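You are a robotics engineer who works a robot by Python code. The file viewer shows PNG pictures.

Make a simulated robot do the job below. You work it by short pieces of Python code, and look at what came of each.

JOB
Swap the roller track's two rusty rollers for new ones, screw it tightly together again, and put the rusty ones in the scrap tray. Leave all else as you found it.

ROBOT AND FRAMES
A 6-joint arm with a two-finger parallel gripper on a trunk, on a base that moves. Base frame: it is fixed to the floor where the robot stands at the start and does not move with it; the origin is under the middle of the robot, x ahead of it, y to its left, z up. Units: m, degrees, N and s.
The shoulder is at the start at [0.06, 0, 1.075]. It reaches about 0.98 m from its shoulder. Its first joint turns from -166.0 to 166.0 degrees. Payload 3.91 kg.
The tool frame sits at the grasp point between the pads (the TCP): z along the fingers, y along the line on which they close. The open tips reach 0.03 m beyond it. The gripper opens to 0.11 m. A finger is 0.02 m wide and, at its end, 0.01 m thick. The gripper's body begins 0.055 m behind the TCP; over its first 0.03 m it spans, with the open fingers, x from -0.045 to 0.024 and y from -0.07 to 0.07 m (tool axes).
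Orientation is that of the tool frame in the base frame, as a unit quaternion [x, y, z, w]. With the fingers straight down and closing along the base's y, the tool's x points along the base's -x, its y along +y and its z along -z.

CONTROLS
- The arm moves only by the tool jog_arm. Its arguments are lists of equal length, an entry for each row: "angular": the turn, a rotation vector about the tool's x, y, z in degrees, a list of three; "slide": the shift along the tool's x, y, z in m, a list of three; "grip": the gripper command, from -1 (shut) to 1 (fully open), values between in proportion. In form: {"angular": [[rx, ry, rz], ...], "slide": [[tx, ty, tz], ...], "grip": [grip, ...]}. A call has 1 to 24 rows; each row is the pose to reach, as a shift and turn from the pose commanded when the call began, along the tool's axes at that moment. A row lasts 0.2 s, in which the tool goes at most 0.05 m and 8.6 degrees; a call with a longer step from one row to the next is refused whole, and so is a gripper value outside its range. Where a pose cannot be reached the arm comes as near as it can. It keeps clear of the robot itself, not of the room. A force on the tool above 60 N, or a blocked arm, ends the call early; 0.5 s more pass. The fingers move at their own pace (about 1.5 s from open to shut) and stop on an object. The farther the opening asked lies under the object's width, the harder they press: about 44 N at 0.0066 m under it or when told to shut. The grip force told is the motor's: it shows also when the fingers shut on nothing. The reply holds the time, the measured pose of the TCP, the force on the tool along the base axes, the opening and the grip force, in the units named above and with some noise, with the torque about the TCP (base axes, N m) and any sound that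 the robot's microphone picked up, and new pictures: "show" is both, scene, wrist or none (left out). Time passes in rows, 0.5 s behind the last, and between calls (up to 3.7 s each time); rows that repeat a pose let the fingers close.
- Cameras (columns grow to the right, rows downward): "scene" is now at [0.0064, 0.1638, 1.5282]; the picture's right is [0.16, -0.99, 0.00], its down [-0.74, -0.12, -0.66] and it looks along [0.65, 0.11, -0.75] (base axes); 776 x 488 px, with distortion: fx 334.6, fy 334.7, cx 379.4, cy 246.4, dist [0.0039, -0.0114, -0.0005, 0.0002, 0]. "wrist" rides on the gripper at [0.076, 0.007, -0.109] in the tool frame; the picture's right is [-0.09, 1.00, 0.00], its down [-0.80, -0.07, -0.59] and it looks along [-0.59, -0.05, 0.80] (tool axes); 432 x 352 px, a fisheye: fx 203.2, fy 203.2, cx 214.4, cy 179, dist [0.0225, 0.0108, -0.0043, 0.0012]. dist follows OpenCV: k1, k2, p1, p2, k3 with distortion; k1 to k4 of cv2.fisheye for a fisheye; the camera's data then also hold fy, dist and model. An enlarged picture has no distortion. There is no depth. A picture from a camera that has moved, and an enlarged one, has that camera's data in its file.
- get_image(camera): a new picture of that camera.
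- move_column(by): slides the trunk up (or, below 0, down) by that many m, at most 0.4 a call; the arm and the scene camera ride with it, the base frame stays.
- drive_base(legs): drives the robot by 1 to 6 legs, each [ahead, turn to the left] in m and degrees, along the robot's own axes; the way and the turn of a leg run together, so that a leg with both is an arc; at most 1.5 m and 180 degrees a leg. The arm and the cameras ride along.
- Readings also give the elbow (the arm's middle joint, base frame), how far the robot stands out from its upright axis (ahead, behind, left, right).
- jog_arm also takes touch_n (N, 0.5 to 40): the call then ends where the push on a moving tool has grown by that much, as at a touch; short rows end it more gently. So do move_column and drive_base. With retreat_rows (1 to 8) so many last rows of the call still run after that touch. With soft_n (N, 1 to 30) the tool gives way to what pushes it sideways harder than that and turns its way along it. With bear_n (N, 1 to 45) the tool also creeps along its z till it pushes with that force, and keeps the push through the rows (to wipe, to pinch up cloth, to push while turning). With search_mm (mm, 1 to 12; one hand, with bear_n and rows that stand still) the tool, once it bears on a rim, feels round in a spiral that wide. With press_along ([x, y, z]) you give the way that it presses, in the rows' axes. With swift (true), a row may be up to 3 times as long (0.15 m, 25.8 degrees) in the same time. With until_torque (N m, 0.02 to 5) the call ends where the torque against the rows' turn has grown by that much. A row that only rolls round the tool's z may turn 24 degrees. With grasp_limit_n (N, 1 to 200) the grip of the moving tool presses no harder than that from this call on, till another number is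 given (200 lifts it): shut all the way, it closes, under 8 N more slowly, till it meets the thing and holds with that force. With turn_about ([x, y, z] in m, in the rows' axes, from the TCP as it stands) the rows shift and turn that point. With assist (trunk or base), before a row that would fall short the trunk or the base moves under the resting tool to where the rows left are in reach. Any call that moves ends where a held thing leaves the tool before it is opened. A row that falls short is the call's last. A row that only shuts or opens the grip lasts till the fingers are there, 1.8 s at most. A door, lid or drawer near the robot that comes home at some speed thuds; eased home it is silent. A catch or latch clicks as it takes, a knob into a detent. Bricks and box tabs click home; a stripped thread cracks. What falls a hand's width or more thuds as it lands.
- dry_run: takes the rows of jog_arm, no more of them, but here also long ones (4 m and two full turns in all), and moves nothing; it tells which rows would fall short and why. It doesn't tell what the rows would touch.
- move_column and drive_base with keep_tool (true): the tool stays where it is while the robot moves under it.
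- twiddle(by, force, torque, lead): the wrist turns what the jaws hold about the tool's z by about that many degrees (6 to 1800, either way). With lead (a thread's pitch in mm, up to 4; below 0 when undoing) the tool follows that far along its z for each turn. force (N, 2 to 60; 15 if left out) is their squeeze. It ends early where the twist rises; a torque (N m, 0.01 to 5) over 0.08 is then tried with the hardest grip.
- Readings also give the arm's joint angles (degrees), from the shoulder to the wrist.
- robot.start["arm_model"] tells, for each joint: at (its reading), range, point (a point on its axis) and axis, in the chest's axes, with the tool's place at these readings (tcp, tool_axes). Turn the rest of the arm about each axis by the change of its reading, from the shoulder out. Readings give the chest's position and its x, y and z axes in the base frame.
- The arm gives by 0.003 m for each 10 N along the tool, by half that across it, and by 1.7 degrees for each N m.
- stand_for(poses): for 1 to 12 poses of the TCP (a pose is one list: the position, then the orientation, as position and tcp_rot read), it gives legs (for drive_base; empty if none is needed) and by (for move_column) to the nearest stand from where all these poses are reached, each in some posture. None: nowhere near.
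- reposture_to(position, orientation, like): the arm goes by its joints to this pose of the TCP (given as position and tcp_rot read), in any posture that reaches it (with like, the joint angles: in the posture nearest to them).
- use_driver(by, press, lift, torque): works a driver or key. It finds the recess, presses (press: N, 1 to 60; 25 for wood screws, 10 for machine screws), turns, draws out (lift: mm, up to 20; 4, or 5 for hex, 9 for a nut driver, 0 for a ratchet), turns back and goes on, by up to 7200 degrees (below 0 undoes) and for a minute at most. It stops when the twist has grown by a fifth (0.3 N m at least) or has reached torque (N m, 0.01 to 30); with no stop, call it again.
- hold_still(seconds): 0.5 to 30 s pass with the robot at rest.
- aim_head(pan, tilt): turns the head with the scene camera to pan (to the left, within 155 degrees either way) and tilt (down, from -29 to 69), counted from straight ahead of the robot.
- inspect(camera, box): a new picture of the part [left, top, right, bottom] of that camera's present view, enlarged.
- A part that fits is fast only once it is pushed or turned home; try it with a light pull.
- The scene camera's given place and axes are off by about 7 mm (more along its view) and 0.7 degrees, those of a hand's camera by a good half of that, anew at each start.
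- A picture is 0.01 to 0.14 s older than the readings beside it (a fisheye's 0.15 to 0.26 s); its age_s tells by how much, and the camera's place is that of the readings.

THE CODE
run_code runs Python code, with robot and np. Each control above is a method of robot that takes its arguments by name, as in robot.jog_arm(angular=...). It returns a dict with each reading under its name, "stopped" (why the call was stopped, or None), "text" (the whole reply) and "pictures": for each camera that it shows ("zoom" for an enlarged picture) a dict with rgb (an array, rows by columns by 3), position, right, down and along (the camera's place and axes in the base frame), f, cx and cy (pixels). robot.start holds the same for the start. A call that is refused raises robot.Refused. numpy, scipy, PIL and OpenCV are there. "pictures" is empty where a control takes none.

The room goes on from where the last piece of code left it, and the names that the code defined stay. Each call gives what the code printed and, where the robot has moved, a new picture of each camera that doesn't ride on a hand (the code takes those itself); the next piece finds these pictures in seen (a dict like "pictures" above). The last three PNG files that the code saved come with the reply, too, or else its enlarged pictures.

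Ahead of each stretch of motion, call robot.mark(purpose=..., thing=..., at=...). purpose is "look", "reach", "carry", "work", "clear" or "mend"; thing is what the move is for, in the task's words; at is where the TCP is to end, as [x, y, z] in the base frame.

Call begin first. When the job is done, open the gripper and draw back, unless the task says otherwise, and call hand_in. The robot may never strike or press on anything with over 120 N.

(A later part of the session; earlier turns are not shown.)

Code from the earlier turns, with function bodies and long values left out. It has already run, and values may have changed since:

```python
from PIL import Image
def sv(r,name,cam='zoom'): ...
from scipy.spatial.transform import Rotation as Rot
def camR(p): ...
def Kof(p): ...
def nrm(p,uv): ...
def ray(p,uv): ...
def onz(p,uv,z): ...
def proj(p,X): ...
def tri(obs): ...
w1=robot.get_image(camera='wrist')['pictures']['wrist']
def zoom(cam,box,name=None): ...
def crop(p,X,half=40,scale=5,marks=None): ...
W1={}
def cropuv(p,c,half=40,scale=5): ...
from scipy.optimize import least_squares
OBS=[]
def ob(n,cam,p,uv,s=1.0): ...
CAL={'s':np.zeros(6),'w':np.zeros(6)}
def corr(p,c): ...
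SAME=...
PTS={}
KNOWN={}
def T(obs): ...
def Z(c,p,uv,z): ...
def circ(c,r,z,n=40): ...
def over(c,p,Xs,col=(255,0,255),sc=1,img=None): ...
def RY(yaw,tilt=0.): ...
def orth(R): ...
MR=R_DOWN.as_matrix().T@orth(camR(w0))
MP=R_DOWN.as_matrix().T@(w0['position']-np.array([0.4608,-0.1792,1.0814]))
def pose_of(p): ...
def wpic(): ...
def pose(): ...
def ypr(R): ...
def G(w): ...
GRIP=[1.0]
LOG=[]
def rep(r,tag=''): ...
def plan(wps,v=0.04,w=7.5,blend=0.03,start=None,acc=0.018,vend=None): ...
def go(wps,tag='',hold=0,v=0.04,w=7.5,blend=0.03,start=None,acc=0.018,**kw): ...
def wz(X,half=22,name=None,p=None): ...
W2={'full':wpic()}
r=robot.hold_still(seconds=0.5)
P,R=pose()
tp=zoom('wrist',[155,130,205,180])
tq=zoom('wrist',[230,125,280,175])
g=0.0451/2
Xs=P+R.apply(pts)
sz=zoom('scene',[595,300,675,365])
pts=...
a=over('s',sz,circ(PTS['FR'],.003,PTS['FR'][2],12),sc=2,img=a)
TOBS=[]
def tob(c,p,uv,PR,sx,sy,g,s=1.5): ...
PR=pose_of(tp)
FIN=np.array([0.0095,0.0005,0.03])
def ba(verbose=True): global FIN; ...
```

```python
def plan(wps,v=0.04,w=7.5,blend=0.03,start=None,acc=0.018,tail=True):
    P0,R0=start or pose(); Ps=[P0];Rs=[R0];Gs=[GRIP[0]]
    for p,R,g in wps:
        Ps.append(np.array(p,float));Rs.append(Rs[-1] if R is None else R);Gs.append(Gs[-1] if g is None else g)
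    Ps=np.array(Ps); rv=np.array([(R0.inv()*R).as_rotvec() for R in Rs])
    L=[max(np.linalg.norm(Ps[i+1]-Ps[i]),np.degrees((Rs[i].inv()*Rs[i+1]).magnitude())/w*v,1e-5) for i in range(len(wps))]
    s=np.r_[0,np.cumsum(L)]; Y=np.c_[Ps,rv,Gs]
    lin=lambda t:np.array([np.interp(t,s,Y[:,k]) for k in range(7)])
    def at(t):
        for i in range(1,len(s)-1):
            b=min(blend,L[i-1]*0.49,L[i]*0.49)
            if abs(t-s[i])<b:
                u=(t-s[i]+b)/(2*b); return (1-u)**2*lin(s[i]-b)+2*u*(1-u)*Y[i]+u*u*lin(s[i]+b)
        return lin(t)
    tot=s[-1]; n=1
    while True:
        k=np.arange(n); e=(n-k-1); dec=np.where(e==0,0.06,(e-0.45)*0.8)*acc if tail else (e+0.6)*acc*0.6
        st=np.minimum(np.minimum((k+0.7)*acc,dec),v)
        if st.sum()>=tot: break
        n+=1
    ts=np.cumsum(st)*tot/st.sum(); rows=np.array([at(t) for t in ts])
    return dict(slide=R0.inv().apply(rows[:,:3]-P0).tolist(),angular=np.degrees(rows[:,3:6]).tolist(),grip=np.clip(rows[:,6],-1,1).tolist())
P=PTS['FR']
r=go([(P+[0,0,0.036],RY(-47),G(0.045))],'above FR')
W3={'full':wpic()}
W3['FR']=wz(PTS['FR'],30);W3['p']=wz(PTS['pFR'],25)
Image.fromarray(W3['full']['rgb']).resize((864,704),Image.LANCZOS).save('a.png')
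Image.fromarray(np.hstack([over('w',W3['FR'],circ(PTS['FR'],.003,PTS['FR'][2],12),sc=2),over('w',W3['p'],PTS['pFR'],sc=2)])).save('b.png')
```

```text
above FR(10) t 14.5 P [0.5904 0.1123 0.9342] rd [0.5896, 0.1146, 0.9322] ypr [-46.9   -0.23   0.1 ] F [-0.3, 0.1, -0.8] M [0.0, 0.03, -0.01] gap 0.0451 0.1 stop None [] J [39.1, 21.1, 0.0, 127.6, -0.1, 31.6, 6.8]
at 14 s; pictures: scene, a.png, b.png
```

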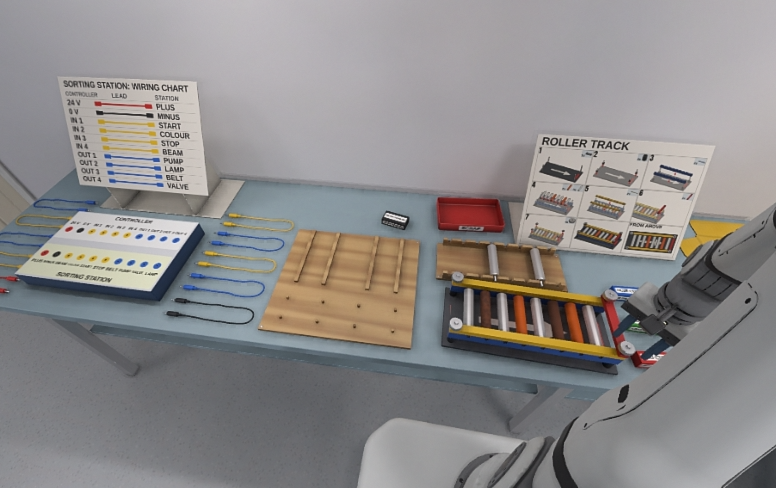

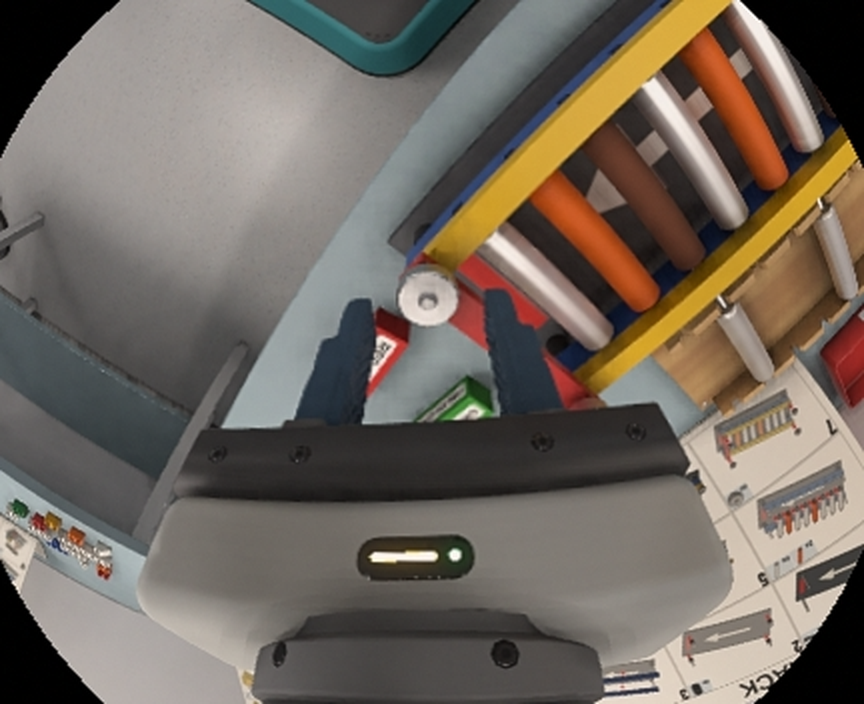

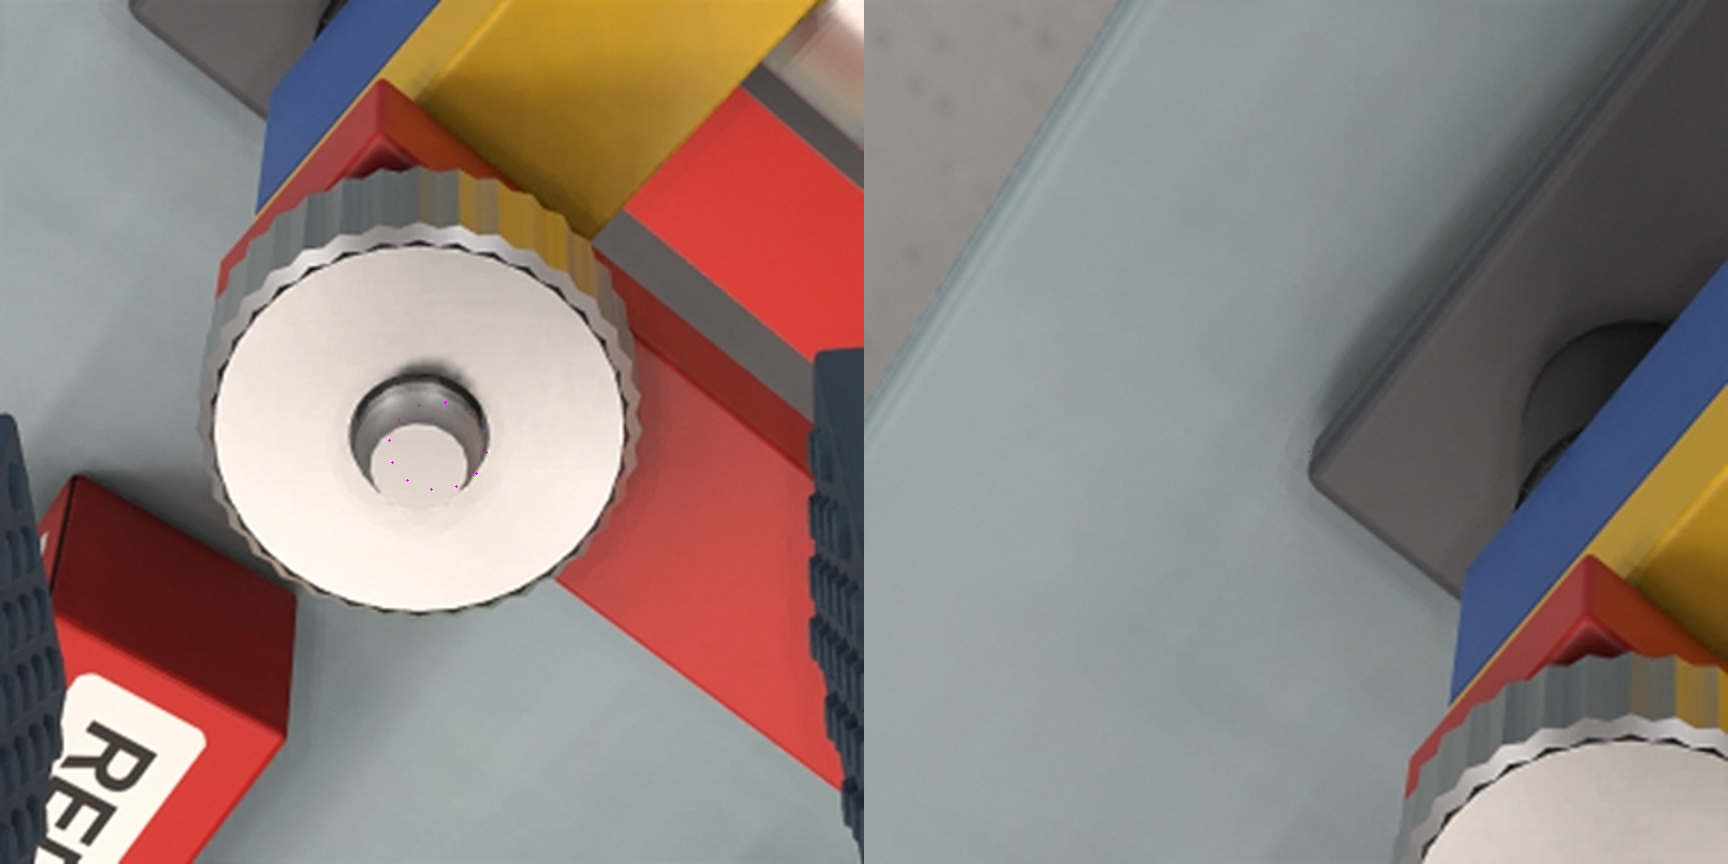

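```python
sz2=zoom('scene',[600,305,680,370])
Pc,Rc=pose(); Pr,Rr=np.array(r['position']),Rot.from_quat(r['tcp_rot']); print(r['tcp_rot'],ypr(Rr))
pts=np.array([[sx*FIN[0],sy*(g+FIN[1]),FIN[2]] for sx in(-1,1) for sy in(-1,1)])
a=over('s',sz2,Pc+Rc.apply(pts),sc=2,col=(255,255,0)); a=over('s',sz2,Pr+Rr.apply(pts),sc=2,col=(0,255,0),img=a); a=over('s',sz2,circ(PTS['FR'],.003,PTS['FR'][2],12),sc=2,img=a)
Image.fromarray(a).save('a.png')
print(proj(corr(sz2,'s'),Pc+Rc.apply(pts))*2,proj(corr(sz2,'s'),Pr+Rr.apply(pts))*2)
print(proj(corr(sz,'s'),PR[0]+PR[1].apply(pts))*2,proj(corr(sz,'s'),np.array([0.5965,0.1152,0.945])+Rot.from_quat([0.019,1,0.003,0.001]).apply(pts))*2)
print(sz['position'],sz['right'],sz['along'],sz2['position'],sz2['right'],sz2['along'])
```

```text
[0.399, 0.917, 0.001, -0.003] [-47.03  -0.27   0.24]
[[858.4231 691.8346]
 [509.4338 419.5086]
 [780.4829 772.1365]
 [430.8642 493.8091]] [[832.0001 702.6618]
 [485.3308 429.8106]
 [753.7778 782.5123]
 [406.5111 503.6793]]
[[905.5119 543.8507]
 [521.4624 484.9552]
 [953.8215 678.199 ]
 [562.0308 616.9218]] [[893.6234 546.297 ]
 [510.4914 486.0762]
 [941.0531 680.448 ]
 [550.231  617.8275]]
[0.2327 0.5392 1.5282] [ 0.1443 -0.9895  0.    ] [ 0.6568  0.0958 -0.7479] [0.2327 0.5392 1.5282] [ 0.1443 -0.9895  0.    ] [ 0.6568  0.0958 -0.7479]
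at 14 s; pictures: a.png
```

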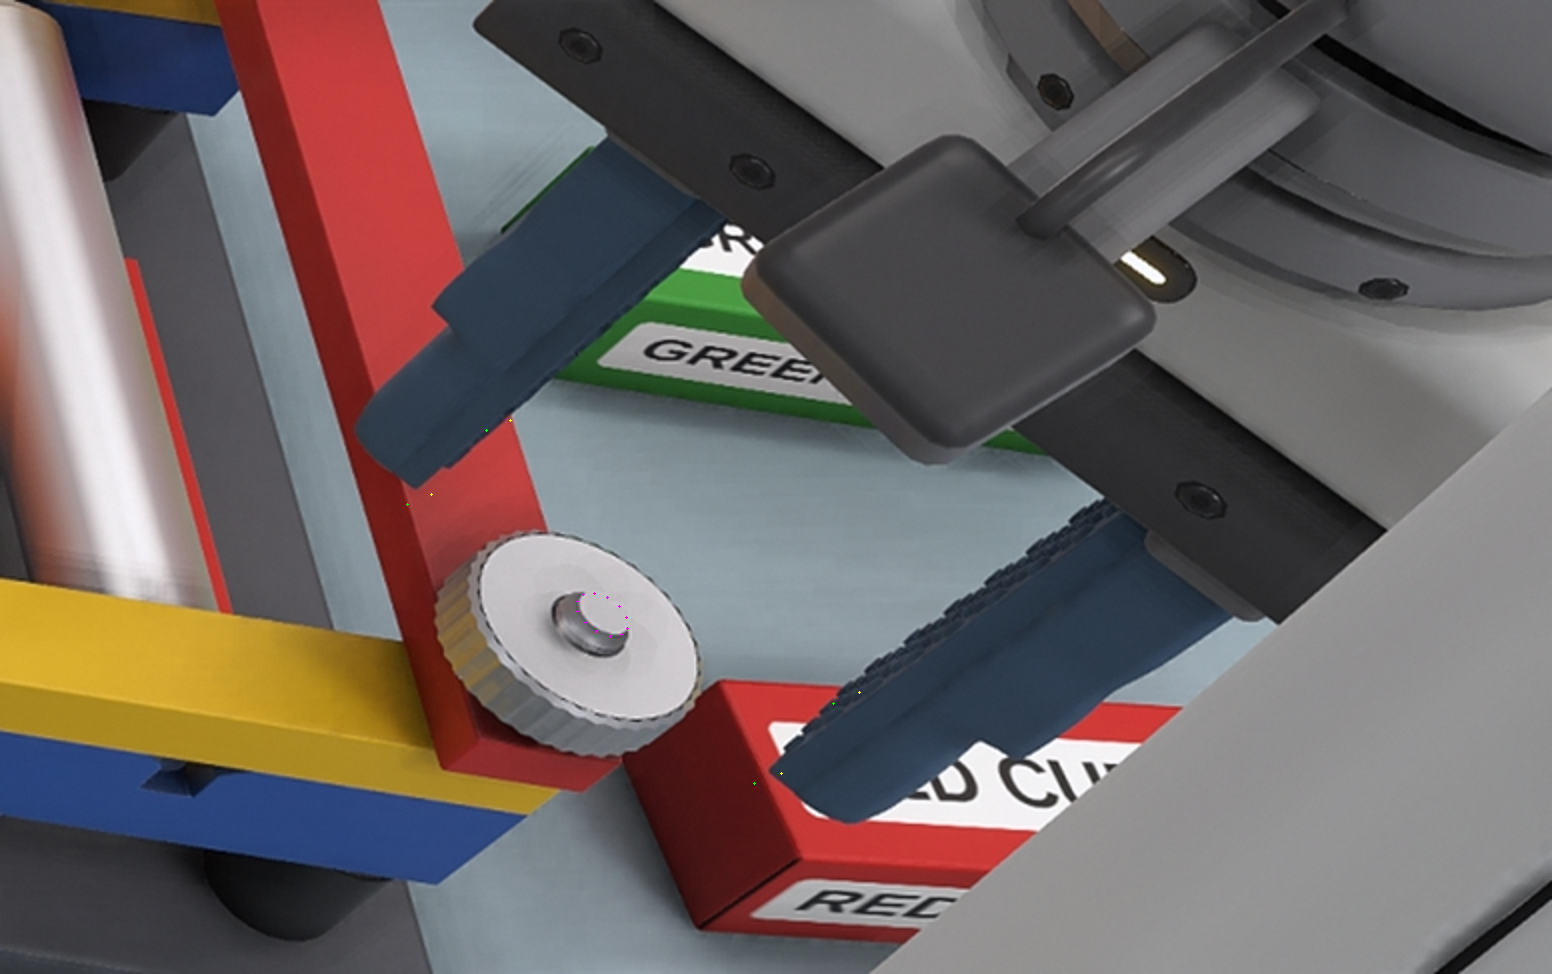

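```python
ob('FR','w',W3['FR'],(419/2-.25,466/2-.25),6); ob('FR','s',sz2,(604/2,614/2))
PR4=(Pc,Rc)
tob('s',sz2,(770/2,771/2),PR4,1,-1,g,3);tob('s',sz2,(418/2,489/2),PR4,1,1,g,3)
ba(['FR','BR','FL','BL','g1','bFR'])
def loc(p,uv,z):
    X=onz(corr(p,'w'),uv,z); P,R=pose_of(p); return X,R.inv().apply(X-P)
print(loc(W3['FR'],(209.3,232.8),PTS['FR'][2]))
# nut head: outer ring width -> radius
for z in (PTS['FR'][2]-0.004,):
    a=loc(W3['FR'],(199/2,425/2),z-0.001)[0];b=loc(W3['FR'],(640/2,425/2),z-0.001)[0];print('dia',np.linalg.norm(a-b))
    pts=np.array([loc(W3['FR'],(u/2,v/2),z)[0] for u,v in [(214,428),(625,428),(420,248),(420,608)]]);print(pts.mean(0),np.linalg.norm(pts[0]-pts[1]),np.linalg.norm(pts[2]-pts[3]))
```

```text
cost 28.518263196251393 cal s [-3.7877  0.5209  7.0404] [-0.1759 -0.8172  0.2843] w [ -1.5797  -1.9244 -12.1123] [0.0555 0.2637 0.0947] sd w [0.378  0.5485 1.1474] [0.1224 0.1193 0.0696] fin [0.0095 0.0008 0.0301]
FR [0.5888 0.1146 0.8995] [0.6 0.3 1.1]
BR [0.7129 0.1108 0.8995] [0.7 0.5 1.1]
FL [0.6    0.4448 0.89  ] [0.8 0.6 1.3]
BL [0.7238 0.441  0.8899] [0.9 0.6 1.3]
g1 [0.5999 0.5776 0.8197] [1.  0.7 1.6]
bFR [0.5663 0.5322 0.8098] [0.9 0.7 1.6]
worst [('FR', 'w', 58, 2.5), ('pFR', 'w', 61, 2.0), ('pFR', 'w', 65, 1.9), ('FR', 'w', 66, 1.4), ('BL', 's', 5, 1.2), ('BL', 'w', 60, 1.2)] tool [0.7 0.2 0.8 0.2 0.2 2.  1.4 0.5 0.6]
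(array([0.589 , 0.1134, 0.8995]), array([ 0.0016, -0.0002,  0.0347]))
dia 0.027501323030646202
[0.589  0.1136 0.8955] 0.02548554331316966 0.025057598578885554
at 14 s; pictures: none, as the robot has not moved
```

```python
robot.mark(purpose='reach',thing='front right thumb nut',at=[0.5893,0.1133,0.9118])
r=go([([0.5893,0.1133,0.9118],RY(-47),G(0.038))],'at FR',acc=0.012)
W4=wz(PTS['FR'],30)
robot.mark(purpose='work',thing='front right thumb nut',at=[0.5893,0.1133,0.913])
r=robot.twiddle(by=-360,force=20,torque=0.8,lead=-1.25); rep(r); print(r['text'])
W5=wz(PTS['FR'],30); sz3=zoom('scene',[600,315,680,380])
Image.fromarray(np.hstack([over('w',W4,circ(PTS['FR'],.003,PTS['FR'][2],12),sc=2),over('w',W5,circ(PTS['FR'],.003,PTS['FR'][2],12),sc=2)])).save('a.png')
Image.fromarray(sz3['rgb']).save('b.png')
```

```text
at FR(4) t 15.4 P [0.5868 0.1132 0.9121] rd [0.5887, 0.1149, 0.9109] ypr [-47.07   0.3   -0.32] F [0.1, 0.2, -0.4] M [0.02, -0.04, -0.02] gap 0.0386 0.0 stop None [] J [39.1, 23.6, 0.0, 128.9, 0.0, 27.1, 6.7]
 t 48.6 P [0.5884 0.1136 0.911 ] rd [0.5889, 0.1145, 0.9113] ypr [-46.83   0.13  -0.38] F [-0.4, -0.2, 0.2] M [-0.05, -0.01, -0.01] gap 0.0418 0.1 stop None ['mean force: [0.09, 0.18, 0.02]', 'fingers rolled: -360.0', 'strokes: 4'] J [39.1, 23.7, 0.0, 128.6, -0.5, 27.4, 7.1]
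time: 48.6
position: [0.5889, 0.1145, 0.9113]
tcp_rot: [0.397, 0.918, -0.002, 0.001]
ft_force: [-0.4, -0.2, 0.2]
mean force: [0.09, 0.18, 0.02]
moment: [-0.05, -0.01, -0.01]
finger_gap: 0.0418
gripper_force: 0.1
joint angles: [39.1, 23.7, 0.0, 128.6, -0.5, 27.4, 7.1]
elbow: [0.4327, 0.2506, 1.4255]
trunk travel left (down, up): [-0.5, 0.11]
robot x, y, heading: [0.2225, 0.3761, -0.9]
stands out: [0.431, 0.26, 0.263, 0.311]
chest position: [0.224, 0.3759, 1.0752]
chest axes: [[0.9998, -0.0197, -0.0001], [0.0197, 0.9998, 0.0], [0.0001, 0.0, 1.0]]
head pan, tilt: [9.4, 48.4]
fingers rolled: -360.0
strokes: 4
at 49 s; pictures: scene, a.png, b.png
```

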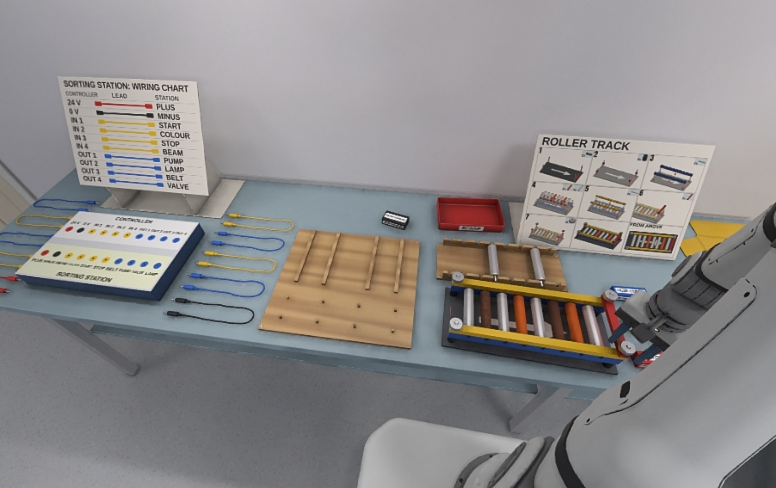

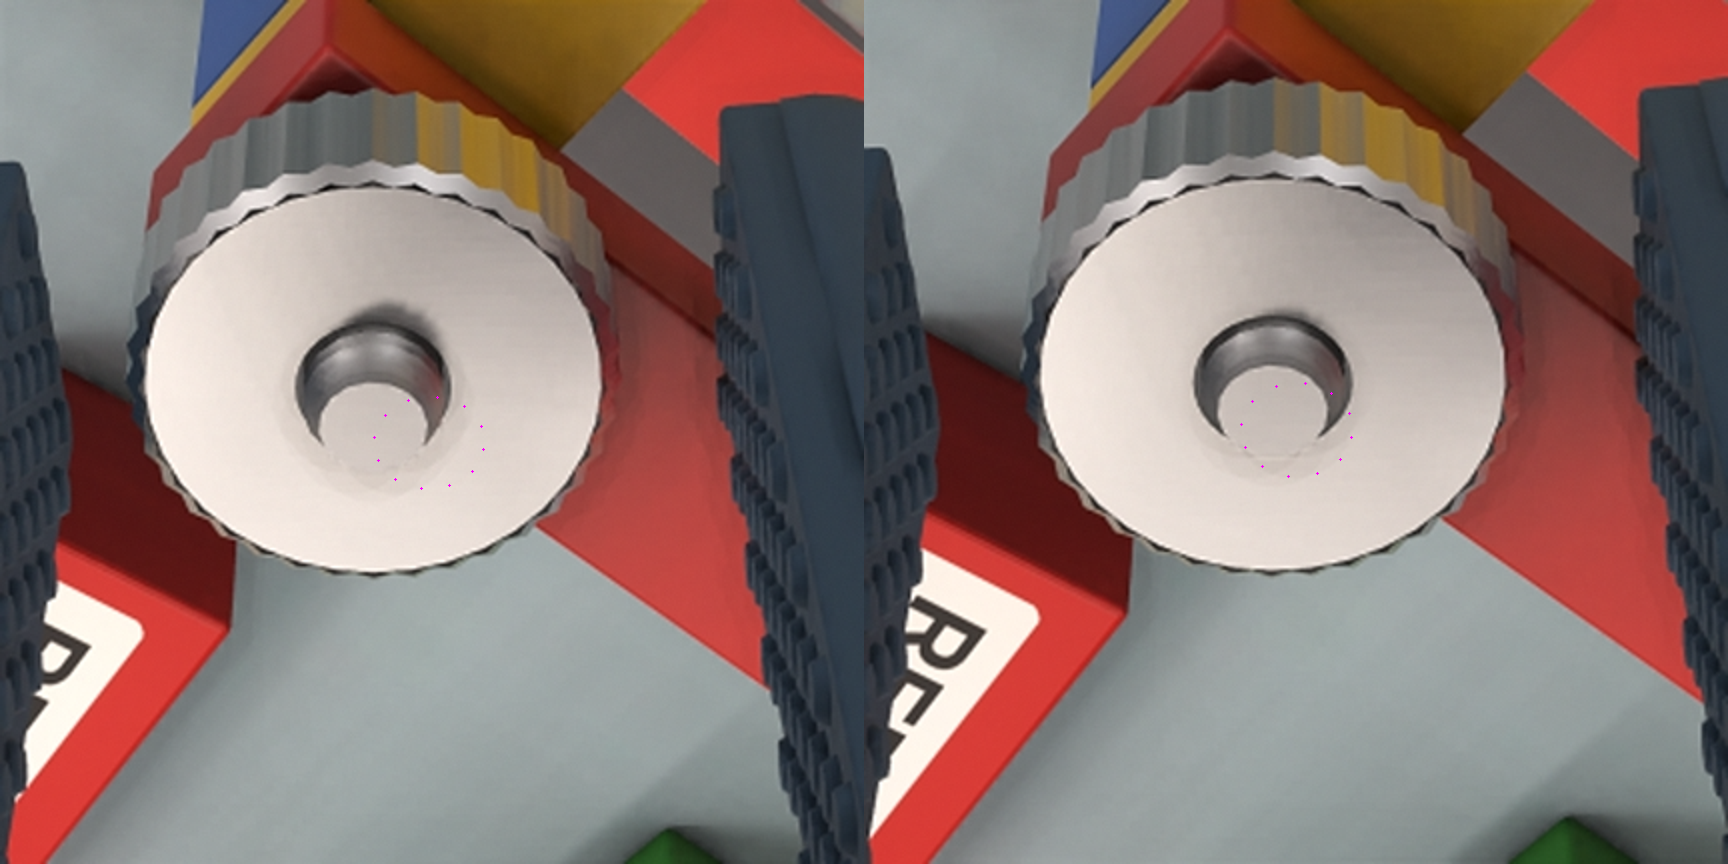

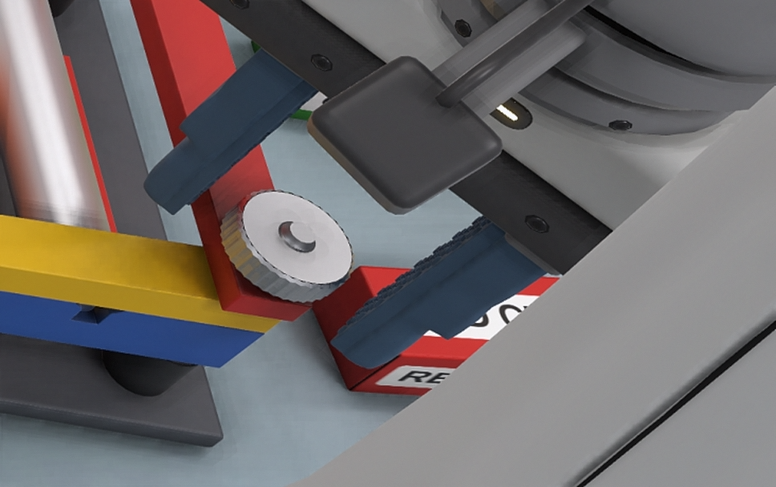

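```python
LAST=[r]
# mount from the readings
ms=[];mr=[]
for P_,R_,p_,q_ in LOG:
    Rc_=R_.as_matrix()@MR; pc_=P_+R_.apply(MP); Rr_=Rot.from_quat(q_)
    ms.append(Rr_.inv().apply(pc_-np.array(p_))); mr.append(Rr_.as_matrix().T@Rc_)
print(np.array(ms)); MR2=orth(np.mean(mr,0)); MP2=np.array([0.076,0.007,-0.109]); print(MR2.T)
def pose(): return np.array(LAST[0]['position'],float),Rot.from_quat(LAST[0]['tcp_rot'])
def fix(p,PR=None):
    P,R=PR or pose(); q=dict(p); q['position']=P+R.apply(MP2); q['right'],q['down'],q['along']=(R.as_matrix()@MR2).T; q['PR']=(P,R); return q
def pose_of(p): return p['PR']
def wpic(): return fix(robot.get_image(camera='wrist')['pictures']['wrist'])
def zoom(cam,box,name=None):
    p=robot.inspect(camera=cam,box=[int(round(v)) for v in box])['pictures']['zoom']
    if name: Image.fromarray(p['rgb']).save(name)
    return fix(p) if cam=='wrist' else p
def rep(r,tag=''):
    LAST[0]=r; P,R=pose()
    extra=[l for l in r['text'].split('\n') if not l.startswith(('time','position','tcp_rot','ft_force','moment','finger_gap','gripper_force','joint','elbow','trunk','robot x','stands','chest','head'))]
    print(tag,'t',r['time'],'P',P,'ypr',ypr(R),'F',r['ft_force'],'M',r['moment'],'gap',r['finger_gap'],r['gripper_force'],'stop',r['stopped'],extra,'J',r['joint angles'],'trunk',r['trunk travel left (down, up)'])
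    return P,R
PR5=pose(); W5=fix(W5,PR5)
r=robot.twiddle(by=-1800,force=20,torque=0.8,lead=-1.5); rep(r)
W6=wz(PTS['FR'],30); sz3=zoom('scene',[600,315,680,380])
Image.fromarray(over('w',W6,circ(PTS['FR'],.003,PTS['FR'][2],12),sc=2)).save('a.png')
Image.fromarray(sz3['rgb']).save('b.png')
```

```text
[[ 0.0767  0.0067 -0.11  ]
 [ 0.0766  0.0067 -0.11  ]
 [ 0.0746  0.0063 -0.1106]
 [ 0.0765  0.005  -0.11  ]
 [ 0.0765  0.0064 -0.1083]]
[[-0.0866  0.9962  0.0007]
 [-0.8013 -0.0693 -0.5942]
 [-0.5919 -0.0521  0.8043]]
 t 122.4 P [0.5897 0.1158 0.9161] ypr [112.68   0.1   -0.06] F [-0.3, 1.1, 0.1] M [-0.01, -0.01, -0.04] gap 0.0418 0.1 stop None ['mean force: [-0.32, 0.0, 0.1]', 'fingers rolled: -1060.0', 'strokes: 7'] J [39.2, 23.0, 0.0, 128.6, 0.1, 28.2, -153.0] trunk [-0.5, 0.11]
at 122 s; pictures: scene, a.png, b.png
```

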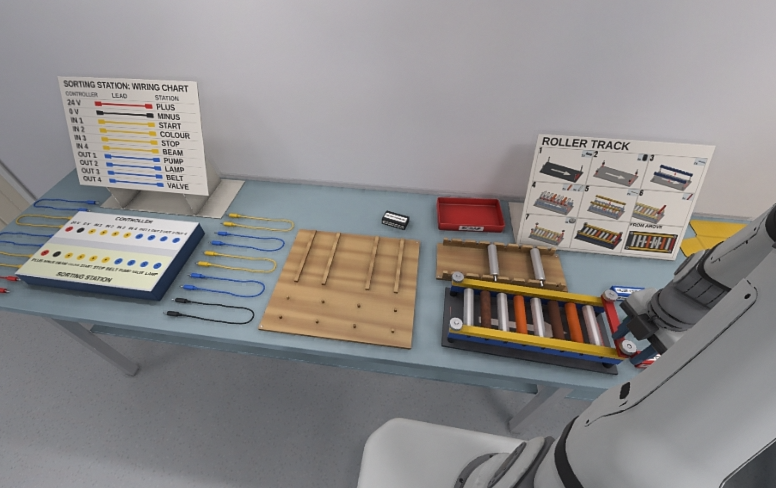

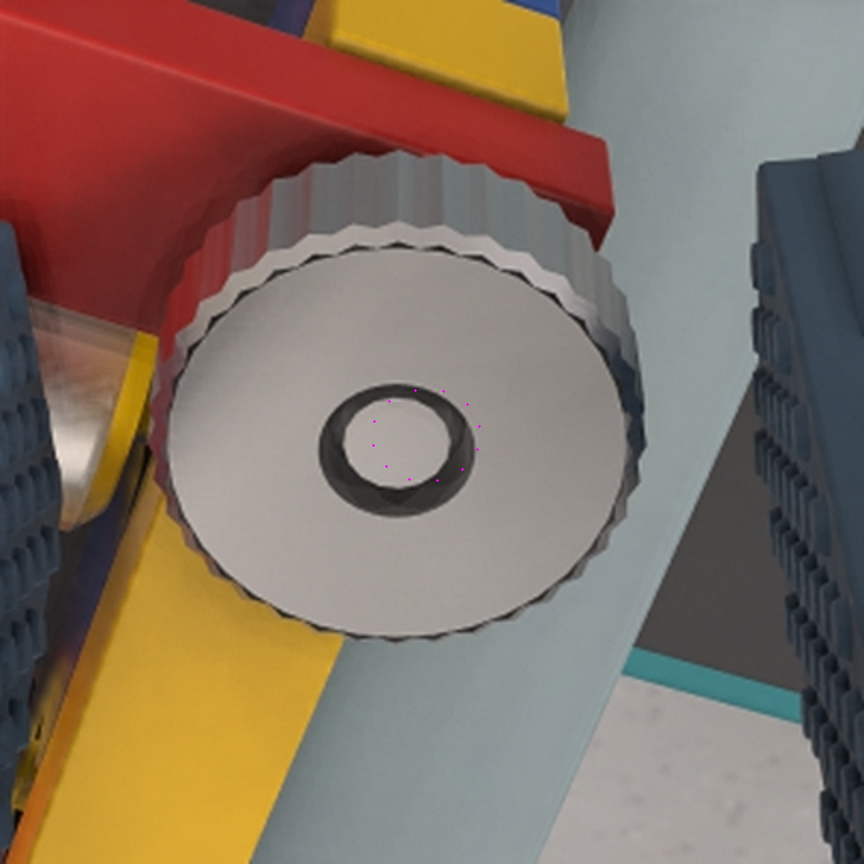

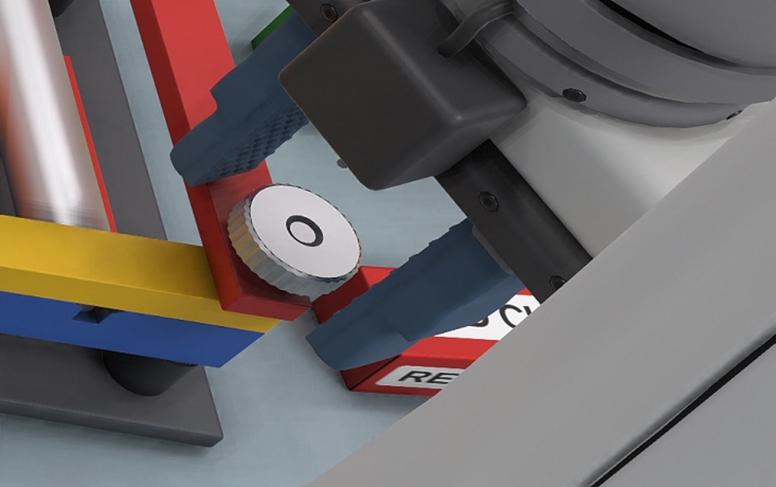

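```python
r=robot.twiddle(by=-1800,force=20,torque=0.8,lead=-1.5); rep(r)
W7=wz(PTS['FR']+[0,0,0.004],32); sz3=zoom('scene',[600,315,680,380])
Image.fromarray(over('w',W7,circ(PTS['FR'],.003,PTS['FR'][2],12),sc=2)).save('a.png')
Image.fromarray(sz3['rgb']).save('b.png')
```

```text
t 174.3 P [0.5884 0.1142 0.9235] ypr [112.84  -0.22  -0.13] F [0.6, -0.4, -0.4] M [0.03, -0.04, -0.01] gap 0.0265 16.4 stop it has come off its thread and is still held ['fingers rolled: -540.0', 'strokes: 6', 'stopped: it has come off its thread and is still held'] J [39.1, 22.0, 0.0, 128.3, -0.4, 29.7, -152.6] trunk [-0.5, 0.11]
at 174 s; pictures: scene, a.png, b.png
```

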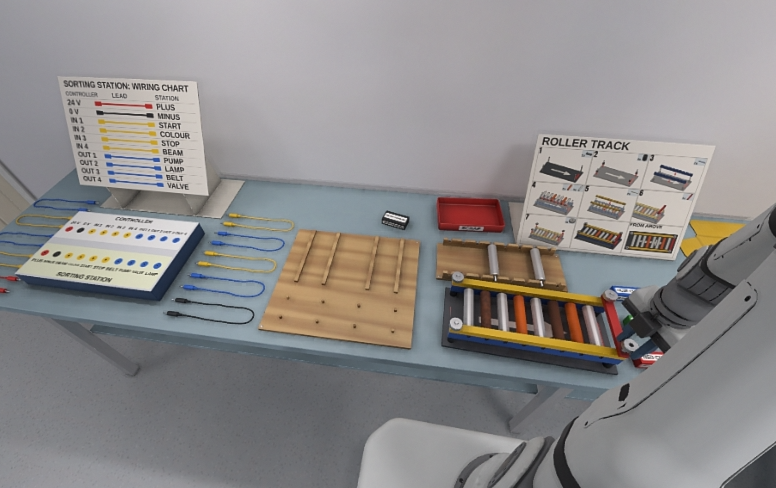

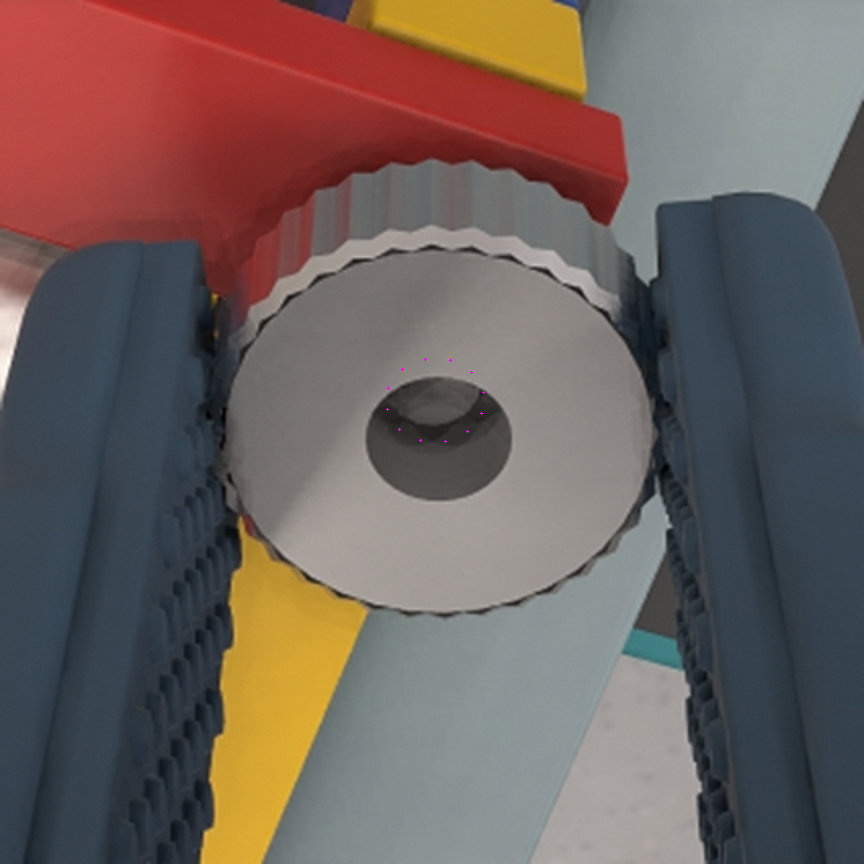

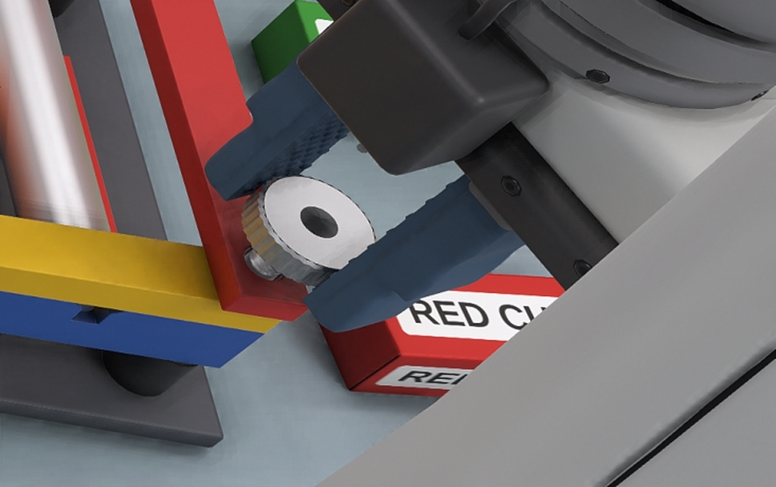

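```python
PRoff={'FR':pose()}; WN={'FR':W7}
READ=[([0.3843,-0.1719,1.1902],[0.4606,-0.1787,1.0817],[0,1,0.001,0]),([0.6046,0.1944,1.1917],[0.6791,0.1864,1.0817],[0.01,1,0.003,0]),
      (W2['FR']['position'],[0.5965,0.1152,0.945],[0.019,1,0.003,0.001]),(W3['FR']['position'],[0.5896,0.1146,0.9322],[0.399,0.917,0.001,-0.003])]
def refix(p):
    k=min(READ,key=lambda e:np.linalg.norm(np.array(e[0])-p['position'])); assert np.linalg.norm(np.array(k[0])-p['position'])<0.003
    return fix(p,(np.array(k[1]),Rot.from_quat(k[2])))
OBS=[(n,c,refix(p) if c=='w' else p,uv,s) for n,c,p,uv,s in OBS]
for D in (W1,W2,W3):
    for k in D: D[k]=refix(D[k])
T2=[]
for c,p,uv,PR_,sx,sy,g_,s in TOBS:
    k=min(READ,key=lambda e:np.linalg.norm(np.array(e[1])-PR_[0])); PRn=(np.array(k[1]),Rot.from_quat(k[2]))
    T2.append((c,fix(p,PRn) if c=='w' else p,uv,PRn,sx,sy,g_,s))
TOBS=T2
ob('FR','w',W5,(408/2-.25,412/2-.25),4); ob('FR','w',W6,(396/2-.25,443/2-.25),4)
ba()
```

```text
cost 30.945824333999894 cal s [-4.6743  2.3766  9.0014] [-0.1219 -0.7971  0.2546] w [ -0.6732  -3.5572 -10.8946] [-0.268   0.1265 -0.0131] sd w [0.3587 0.5488 0.9751] [0.1234 0.1131 0.0683] fin [0.0093 0.0006 0.03  ]
BL [0.7239 0.4416 0.888 ] [0.8 0.6 1.2]
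BR [0.7126 0.1117 0.898 ] [0.6 0.5 0.9]
FL [0.6001 0.4453 0.888 ] [0.7 0.6 1.2]
FR [0.5891 0.1155 0.8979] [0.3 0.3 0.8]
bBL [0.8925 0.8965 0.8075] [1.4 1.  1.5]
bBR [0.8964 0.5364 0.8075] [1.4 0.7 1.5]
bFL [0.5624 0.8922 0.8075] [1.1 1.1 1.5]
bFR [0.5668 0.5328 0.8075] [0.8 0.7 1.4]
bs1 [0.5697 0.8862 0.8094] [1.2 1.3 1.8]
bs2 [0.8883 0.5436 0.8094] [1.6 0.7 1.8]
g1 [0.6003 0.5782 0.8175] [1.  0.7 1.4]
g2 [0.5996 0.6681 0.8175] [1.  0.8 1.4]
g5 [0.6555 0.5788 0.8175] [0.9 0.7 1.4]
g6 [0.6547 0.6688 0.8175] [1.  0.7 1.4]
lab1 [0.9544 0.4268 0.8238] [1.4 0.6 1.6]
lab2 [0.9601 0.3566 0.8238] [1.4 0.6 1.6]
pFL [0.5829 0.4656 0.8083] [0.8 0.6 1.2]
pFR [0.5713 0.0969 0.8083] [0.8 0.6 1.2]
rib1 [0.7058 0.5838 0.8151] [1.1 0.7 1.6]
rib2 [0.7051 0.6569 0.8151] [1.1 0.8 1.6]
rib4 [0.7034 0.8432 0.8151] [1.2 1.  1.6]
rs1 [0.7744 0.4781 0.8104] [0.9 0.6 1.4]
rs2 [0.8891 0.164  0.8104] [1.2 0.7 1.4]
worst [('FR', 'w', 58, 2.3), ('FR', 'w', 63, 1.9), ('FR', 'w', 68, 1.7), ('pFR', 'w', 61, 1.7), ('FR', 'w', 69, 1.2), ('FR', 's', 6, 1.2)] tool [0.8 0.3 1.1 0.3 0.6 1.5 2.3 0.9 1.2]
at 174 s; pictures: none, as the robot has not moved
```

```python
PARK={'FR':np.array([0.600,0.623]),'BR':np.array([0.655,0.623]),'FL':np.array([0.600,0.713]),'BL':np.array([0.655,0.713])}
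PARK={'FR':np.array([0.600,0.713]),'BR':np.array([0.655,0.713]),'FL':np.array([0.600,0.623]),'BL':np.array([0.655,0.623])}
P,R=pose(); GRIP[0]=G(0.0265-0.003)
robot.mark(purpose='carry',thing='front right thumb nut',at=[*PARK['FR'],0.842])
GRIP[0]=-1
r=go([(P+[0,0,0.016],None,None),(P+[0,0.0,0.05],None,None),([0.597,0.56,0.965],RY(40),None),([*PARK['FR'],0.90],RY(30),None),([*PARK['FR'],0.856],None,None)],'carry',v=0.045,blend=0.03,grasp_limit_n=20)
W8=wz(np.r_[PARK['FR'],0.83],40); sz3=zoom('scene',[290,265,370,335]); sz4=zoom('scene',[595,320,655,375])
Image.fromarray(W8['rgb']).resize((864,864),Image.BICUBIC).save('a.png')
Image.fromarray(np.vstack([sz3['rgb'],sz4['rgb']])).save('b.png')
```

```text
carry(20) t 178.6 P [0.601  0.7151 0.8576] ypr [30.27  0.    0.  ] F [-0.1, 0.4, -0.4] M [0.01, 0.0, 0.04] gap 0.0265 17.1 stop None [] J [-48.1, 36.0, 0.0, 117.4, 0.1, 26.6, 16.6] trunk [-0.5, 0.11]
at 179 s; pictures: scene, a.png, b.png
```

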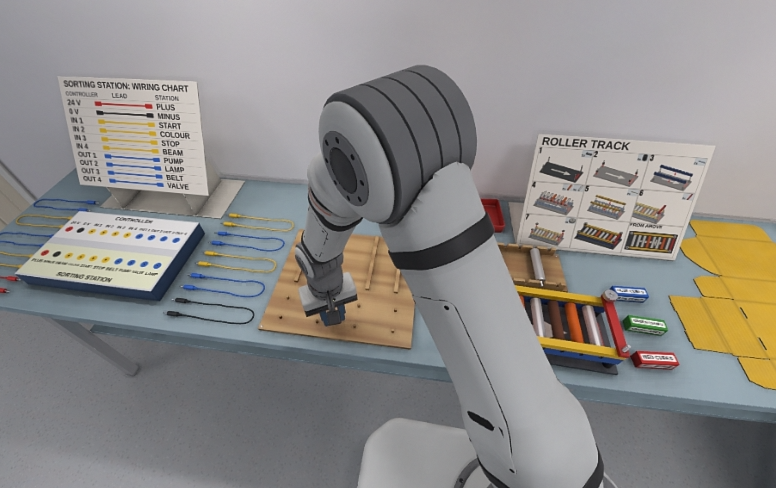

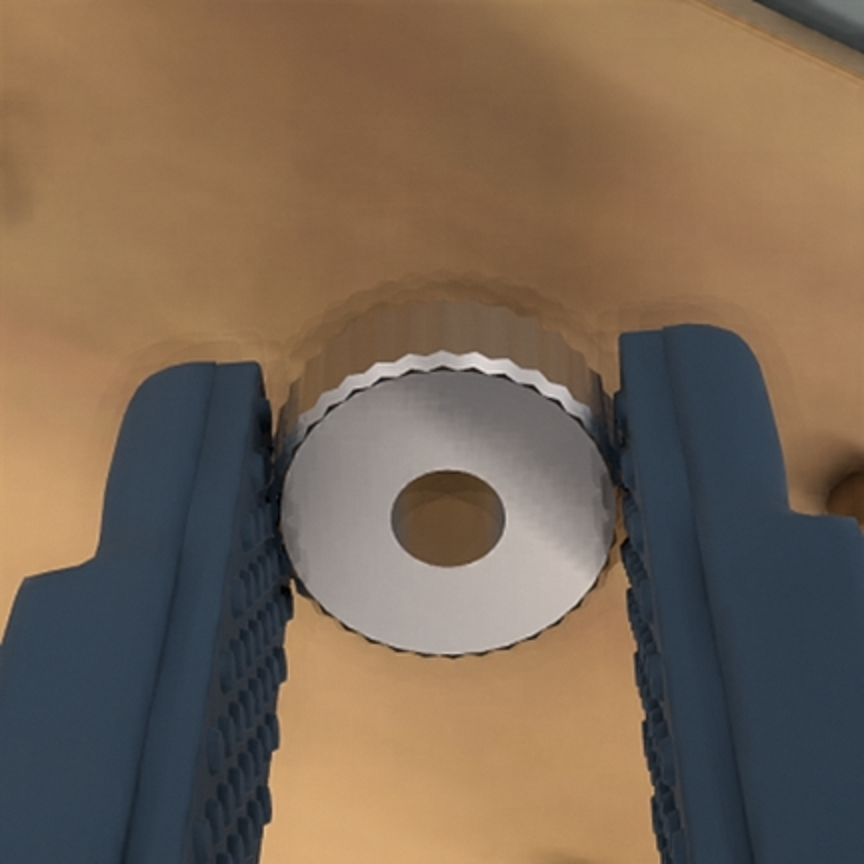

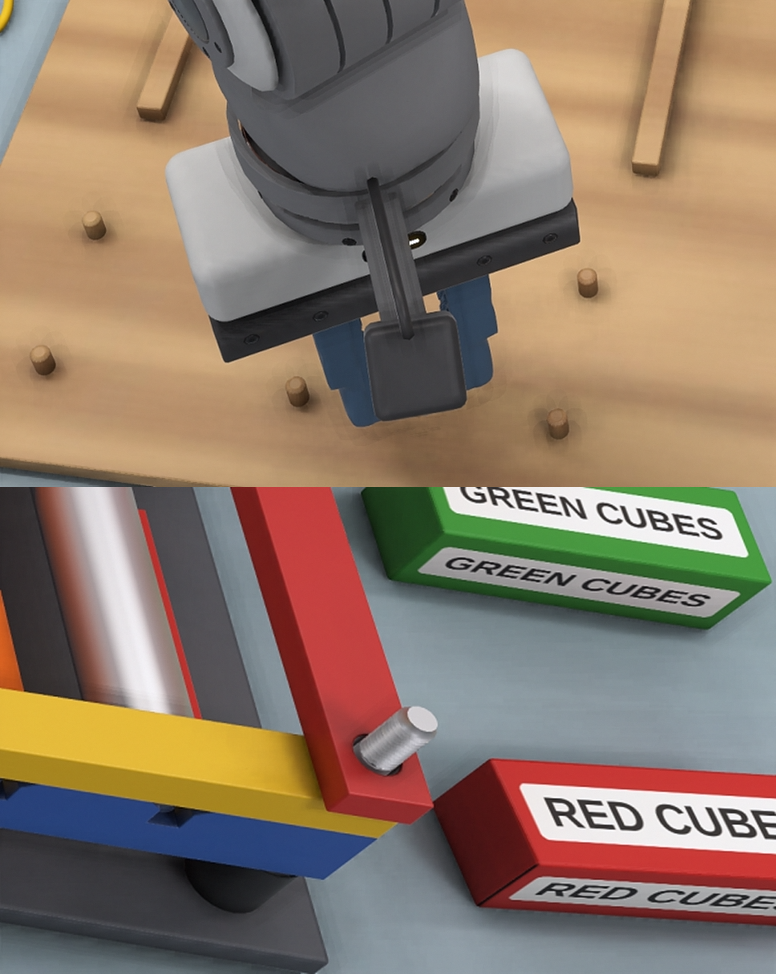

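```python
def down(xy,z,n=3,step=0.004,R=None,tag='down',**kw):
    P,R0=pose(); tgt=np.r_[xy,z]; N=max(2,int(np.ceil(abs(P[2]-z)/step)))
    pts=[np.r_[P[:2]+(tgt[:2]-P[:2])*min(1,(i+1)/2),P[2]+(z-P[2])*(i+1)/N] for i in range(N)]
    rv=np.degrees((R0.inv()*R).as_rotvec()) if R is not None else np.zeros(3)
    r=robot.jog_arm(slide=R0.inv().apply(np.array(pts)-P).tolist(),angular=[(rv*min(1,(i+1)/2)).tolist() for i in range(N)],grip=[GRIP[0]]*N,touch_n=n,**kw); rep(r,tag); return r
def grip(gv,n=1,tag='grip',**kw):
    r=robot.jog_arm(slide=[[0,0,0]]*n,angular=[[0,0,0]]*n,grip=[gv]*n,**kw); GRIP[0]=gv; rep(r,tag); return r
r=down(PARK['FR'],0.835,n=2.5,step=0.003)
```

```text
down t 180.6 P [0.5997 0.7119 0.8427] ypr [30.27  0.    0.  ] F [-0.4, 0.0, 0.9] M [0.01, 0.0, 0.0] gap 0.0265 16.9 stop stopped in row 7: the force on the tool changed by as much as was asked; the commanded pose now lies on the row's line, as far along as the tool got ["stopped in row 7: the force on the tool changed by as much as was asked; the commanded pose now lies on the row's line, as far along as the tool got"] J [-48.0, 37.8, 0.0, 117.7, 0.0, 24.5, 16.6] trunk [-0.5, 0.11]
at 181 s; pictures: scene
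```

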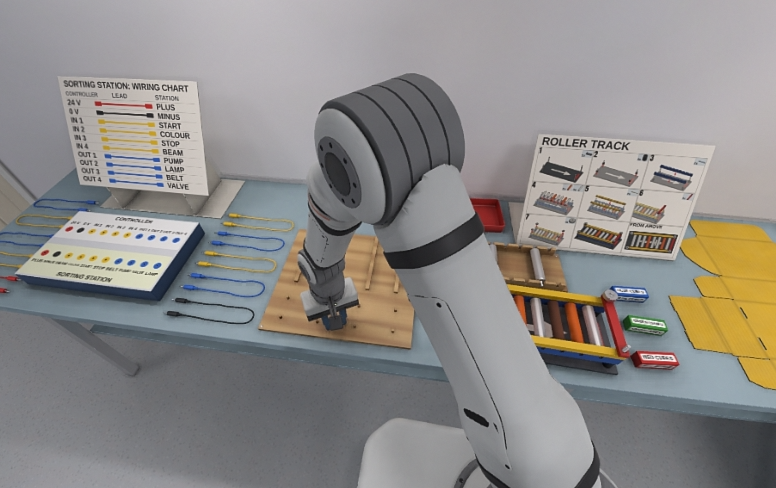

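```python
PRpark={'FR':pose()}; WP={}
robot.mark(purpose='clear',thing='front right thumb nut',at=[*PARK['FR'],0.90])
grip(G(0.042))
P,R=pose(); WP['FR']=wz(np.r_[P[:2],P[2]-0.02],32)
S=PTS['BR']
robot.mark(purpose='reach',thing='back right thumb nut',at=(S+[0,0,0.013]).tolist())
r=go([(P+[0,0,0.05],None,None),([0.62,0.58,0.96],RY(10),None),(S+[0,0.02,0.07],RY(-60),None),(S+[0,0,0.036],None,None)],'to BR',v=0.045)
W9=wz(S,30)
Image.fromarray(np.hstack([np.array(Image.fromarray(WP['FR']['rgb']).resize((864,864),Image.BICUBIC)),over('w',W9,circ(S,.003,S[2],12),sc=2)])).save('a.png')
```

```text
grip t 181.5 P [0.5998 0.7119 0.8425] ypr [30.27  0.    0.  ] F [0.5, 0.1, -0.3] M [-0.01, 0.0, 0.0] gap 0.0416 0.0 stop None ['mean force: [0.04, 0.21, 0.48]'] J [-48.0, 37.8, 0.0, 117.7, 0.0, 24.4, 16.6] trunk [-0.5, 0.11]
to BR(20) t 185.8 P [0.7119 0.1117 0.9329] ypr [-60.16  -0.02  -0.26] F [0.4, 0.0, -0.2] M [0.02, 0.01, 0.02] gap 0.0416 0.0 stop None [] J [30.4, 30.7, 0.0, 109.7, -0.2, 39.5, 28.8] trunk [-0.5, 0.11]
at 186 s; pictures: scene, a.png
```

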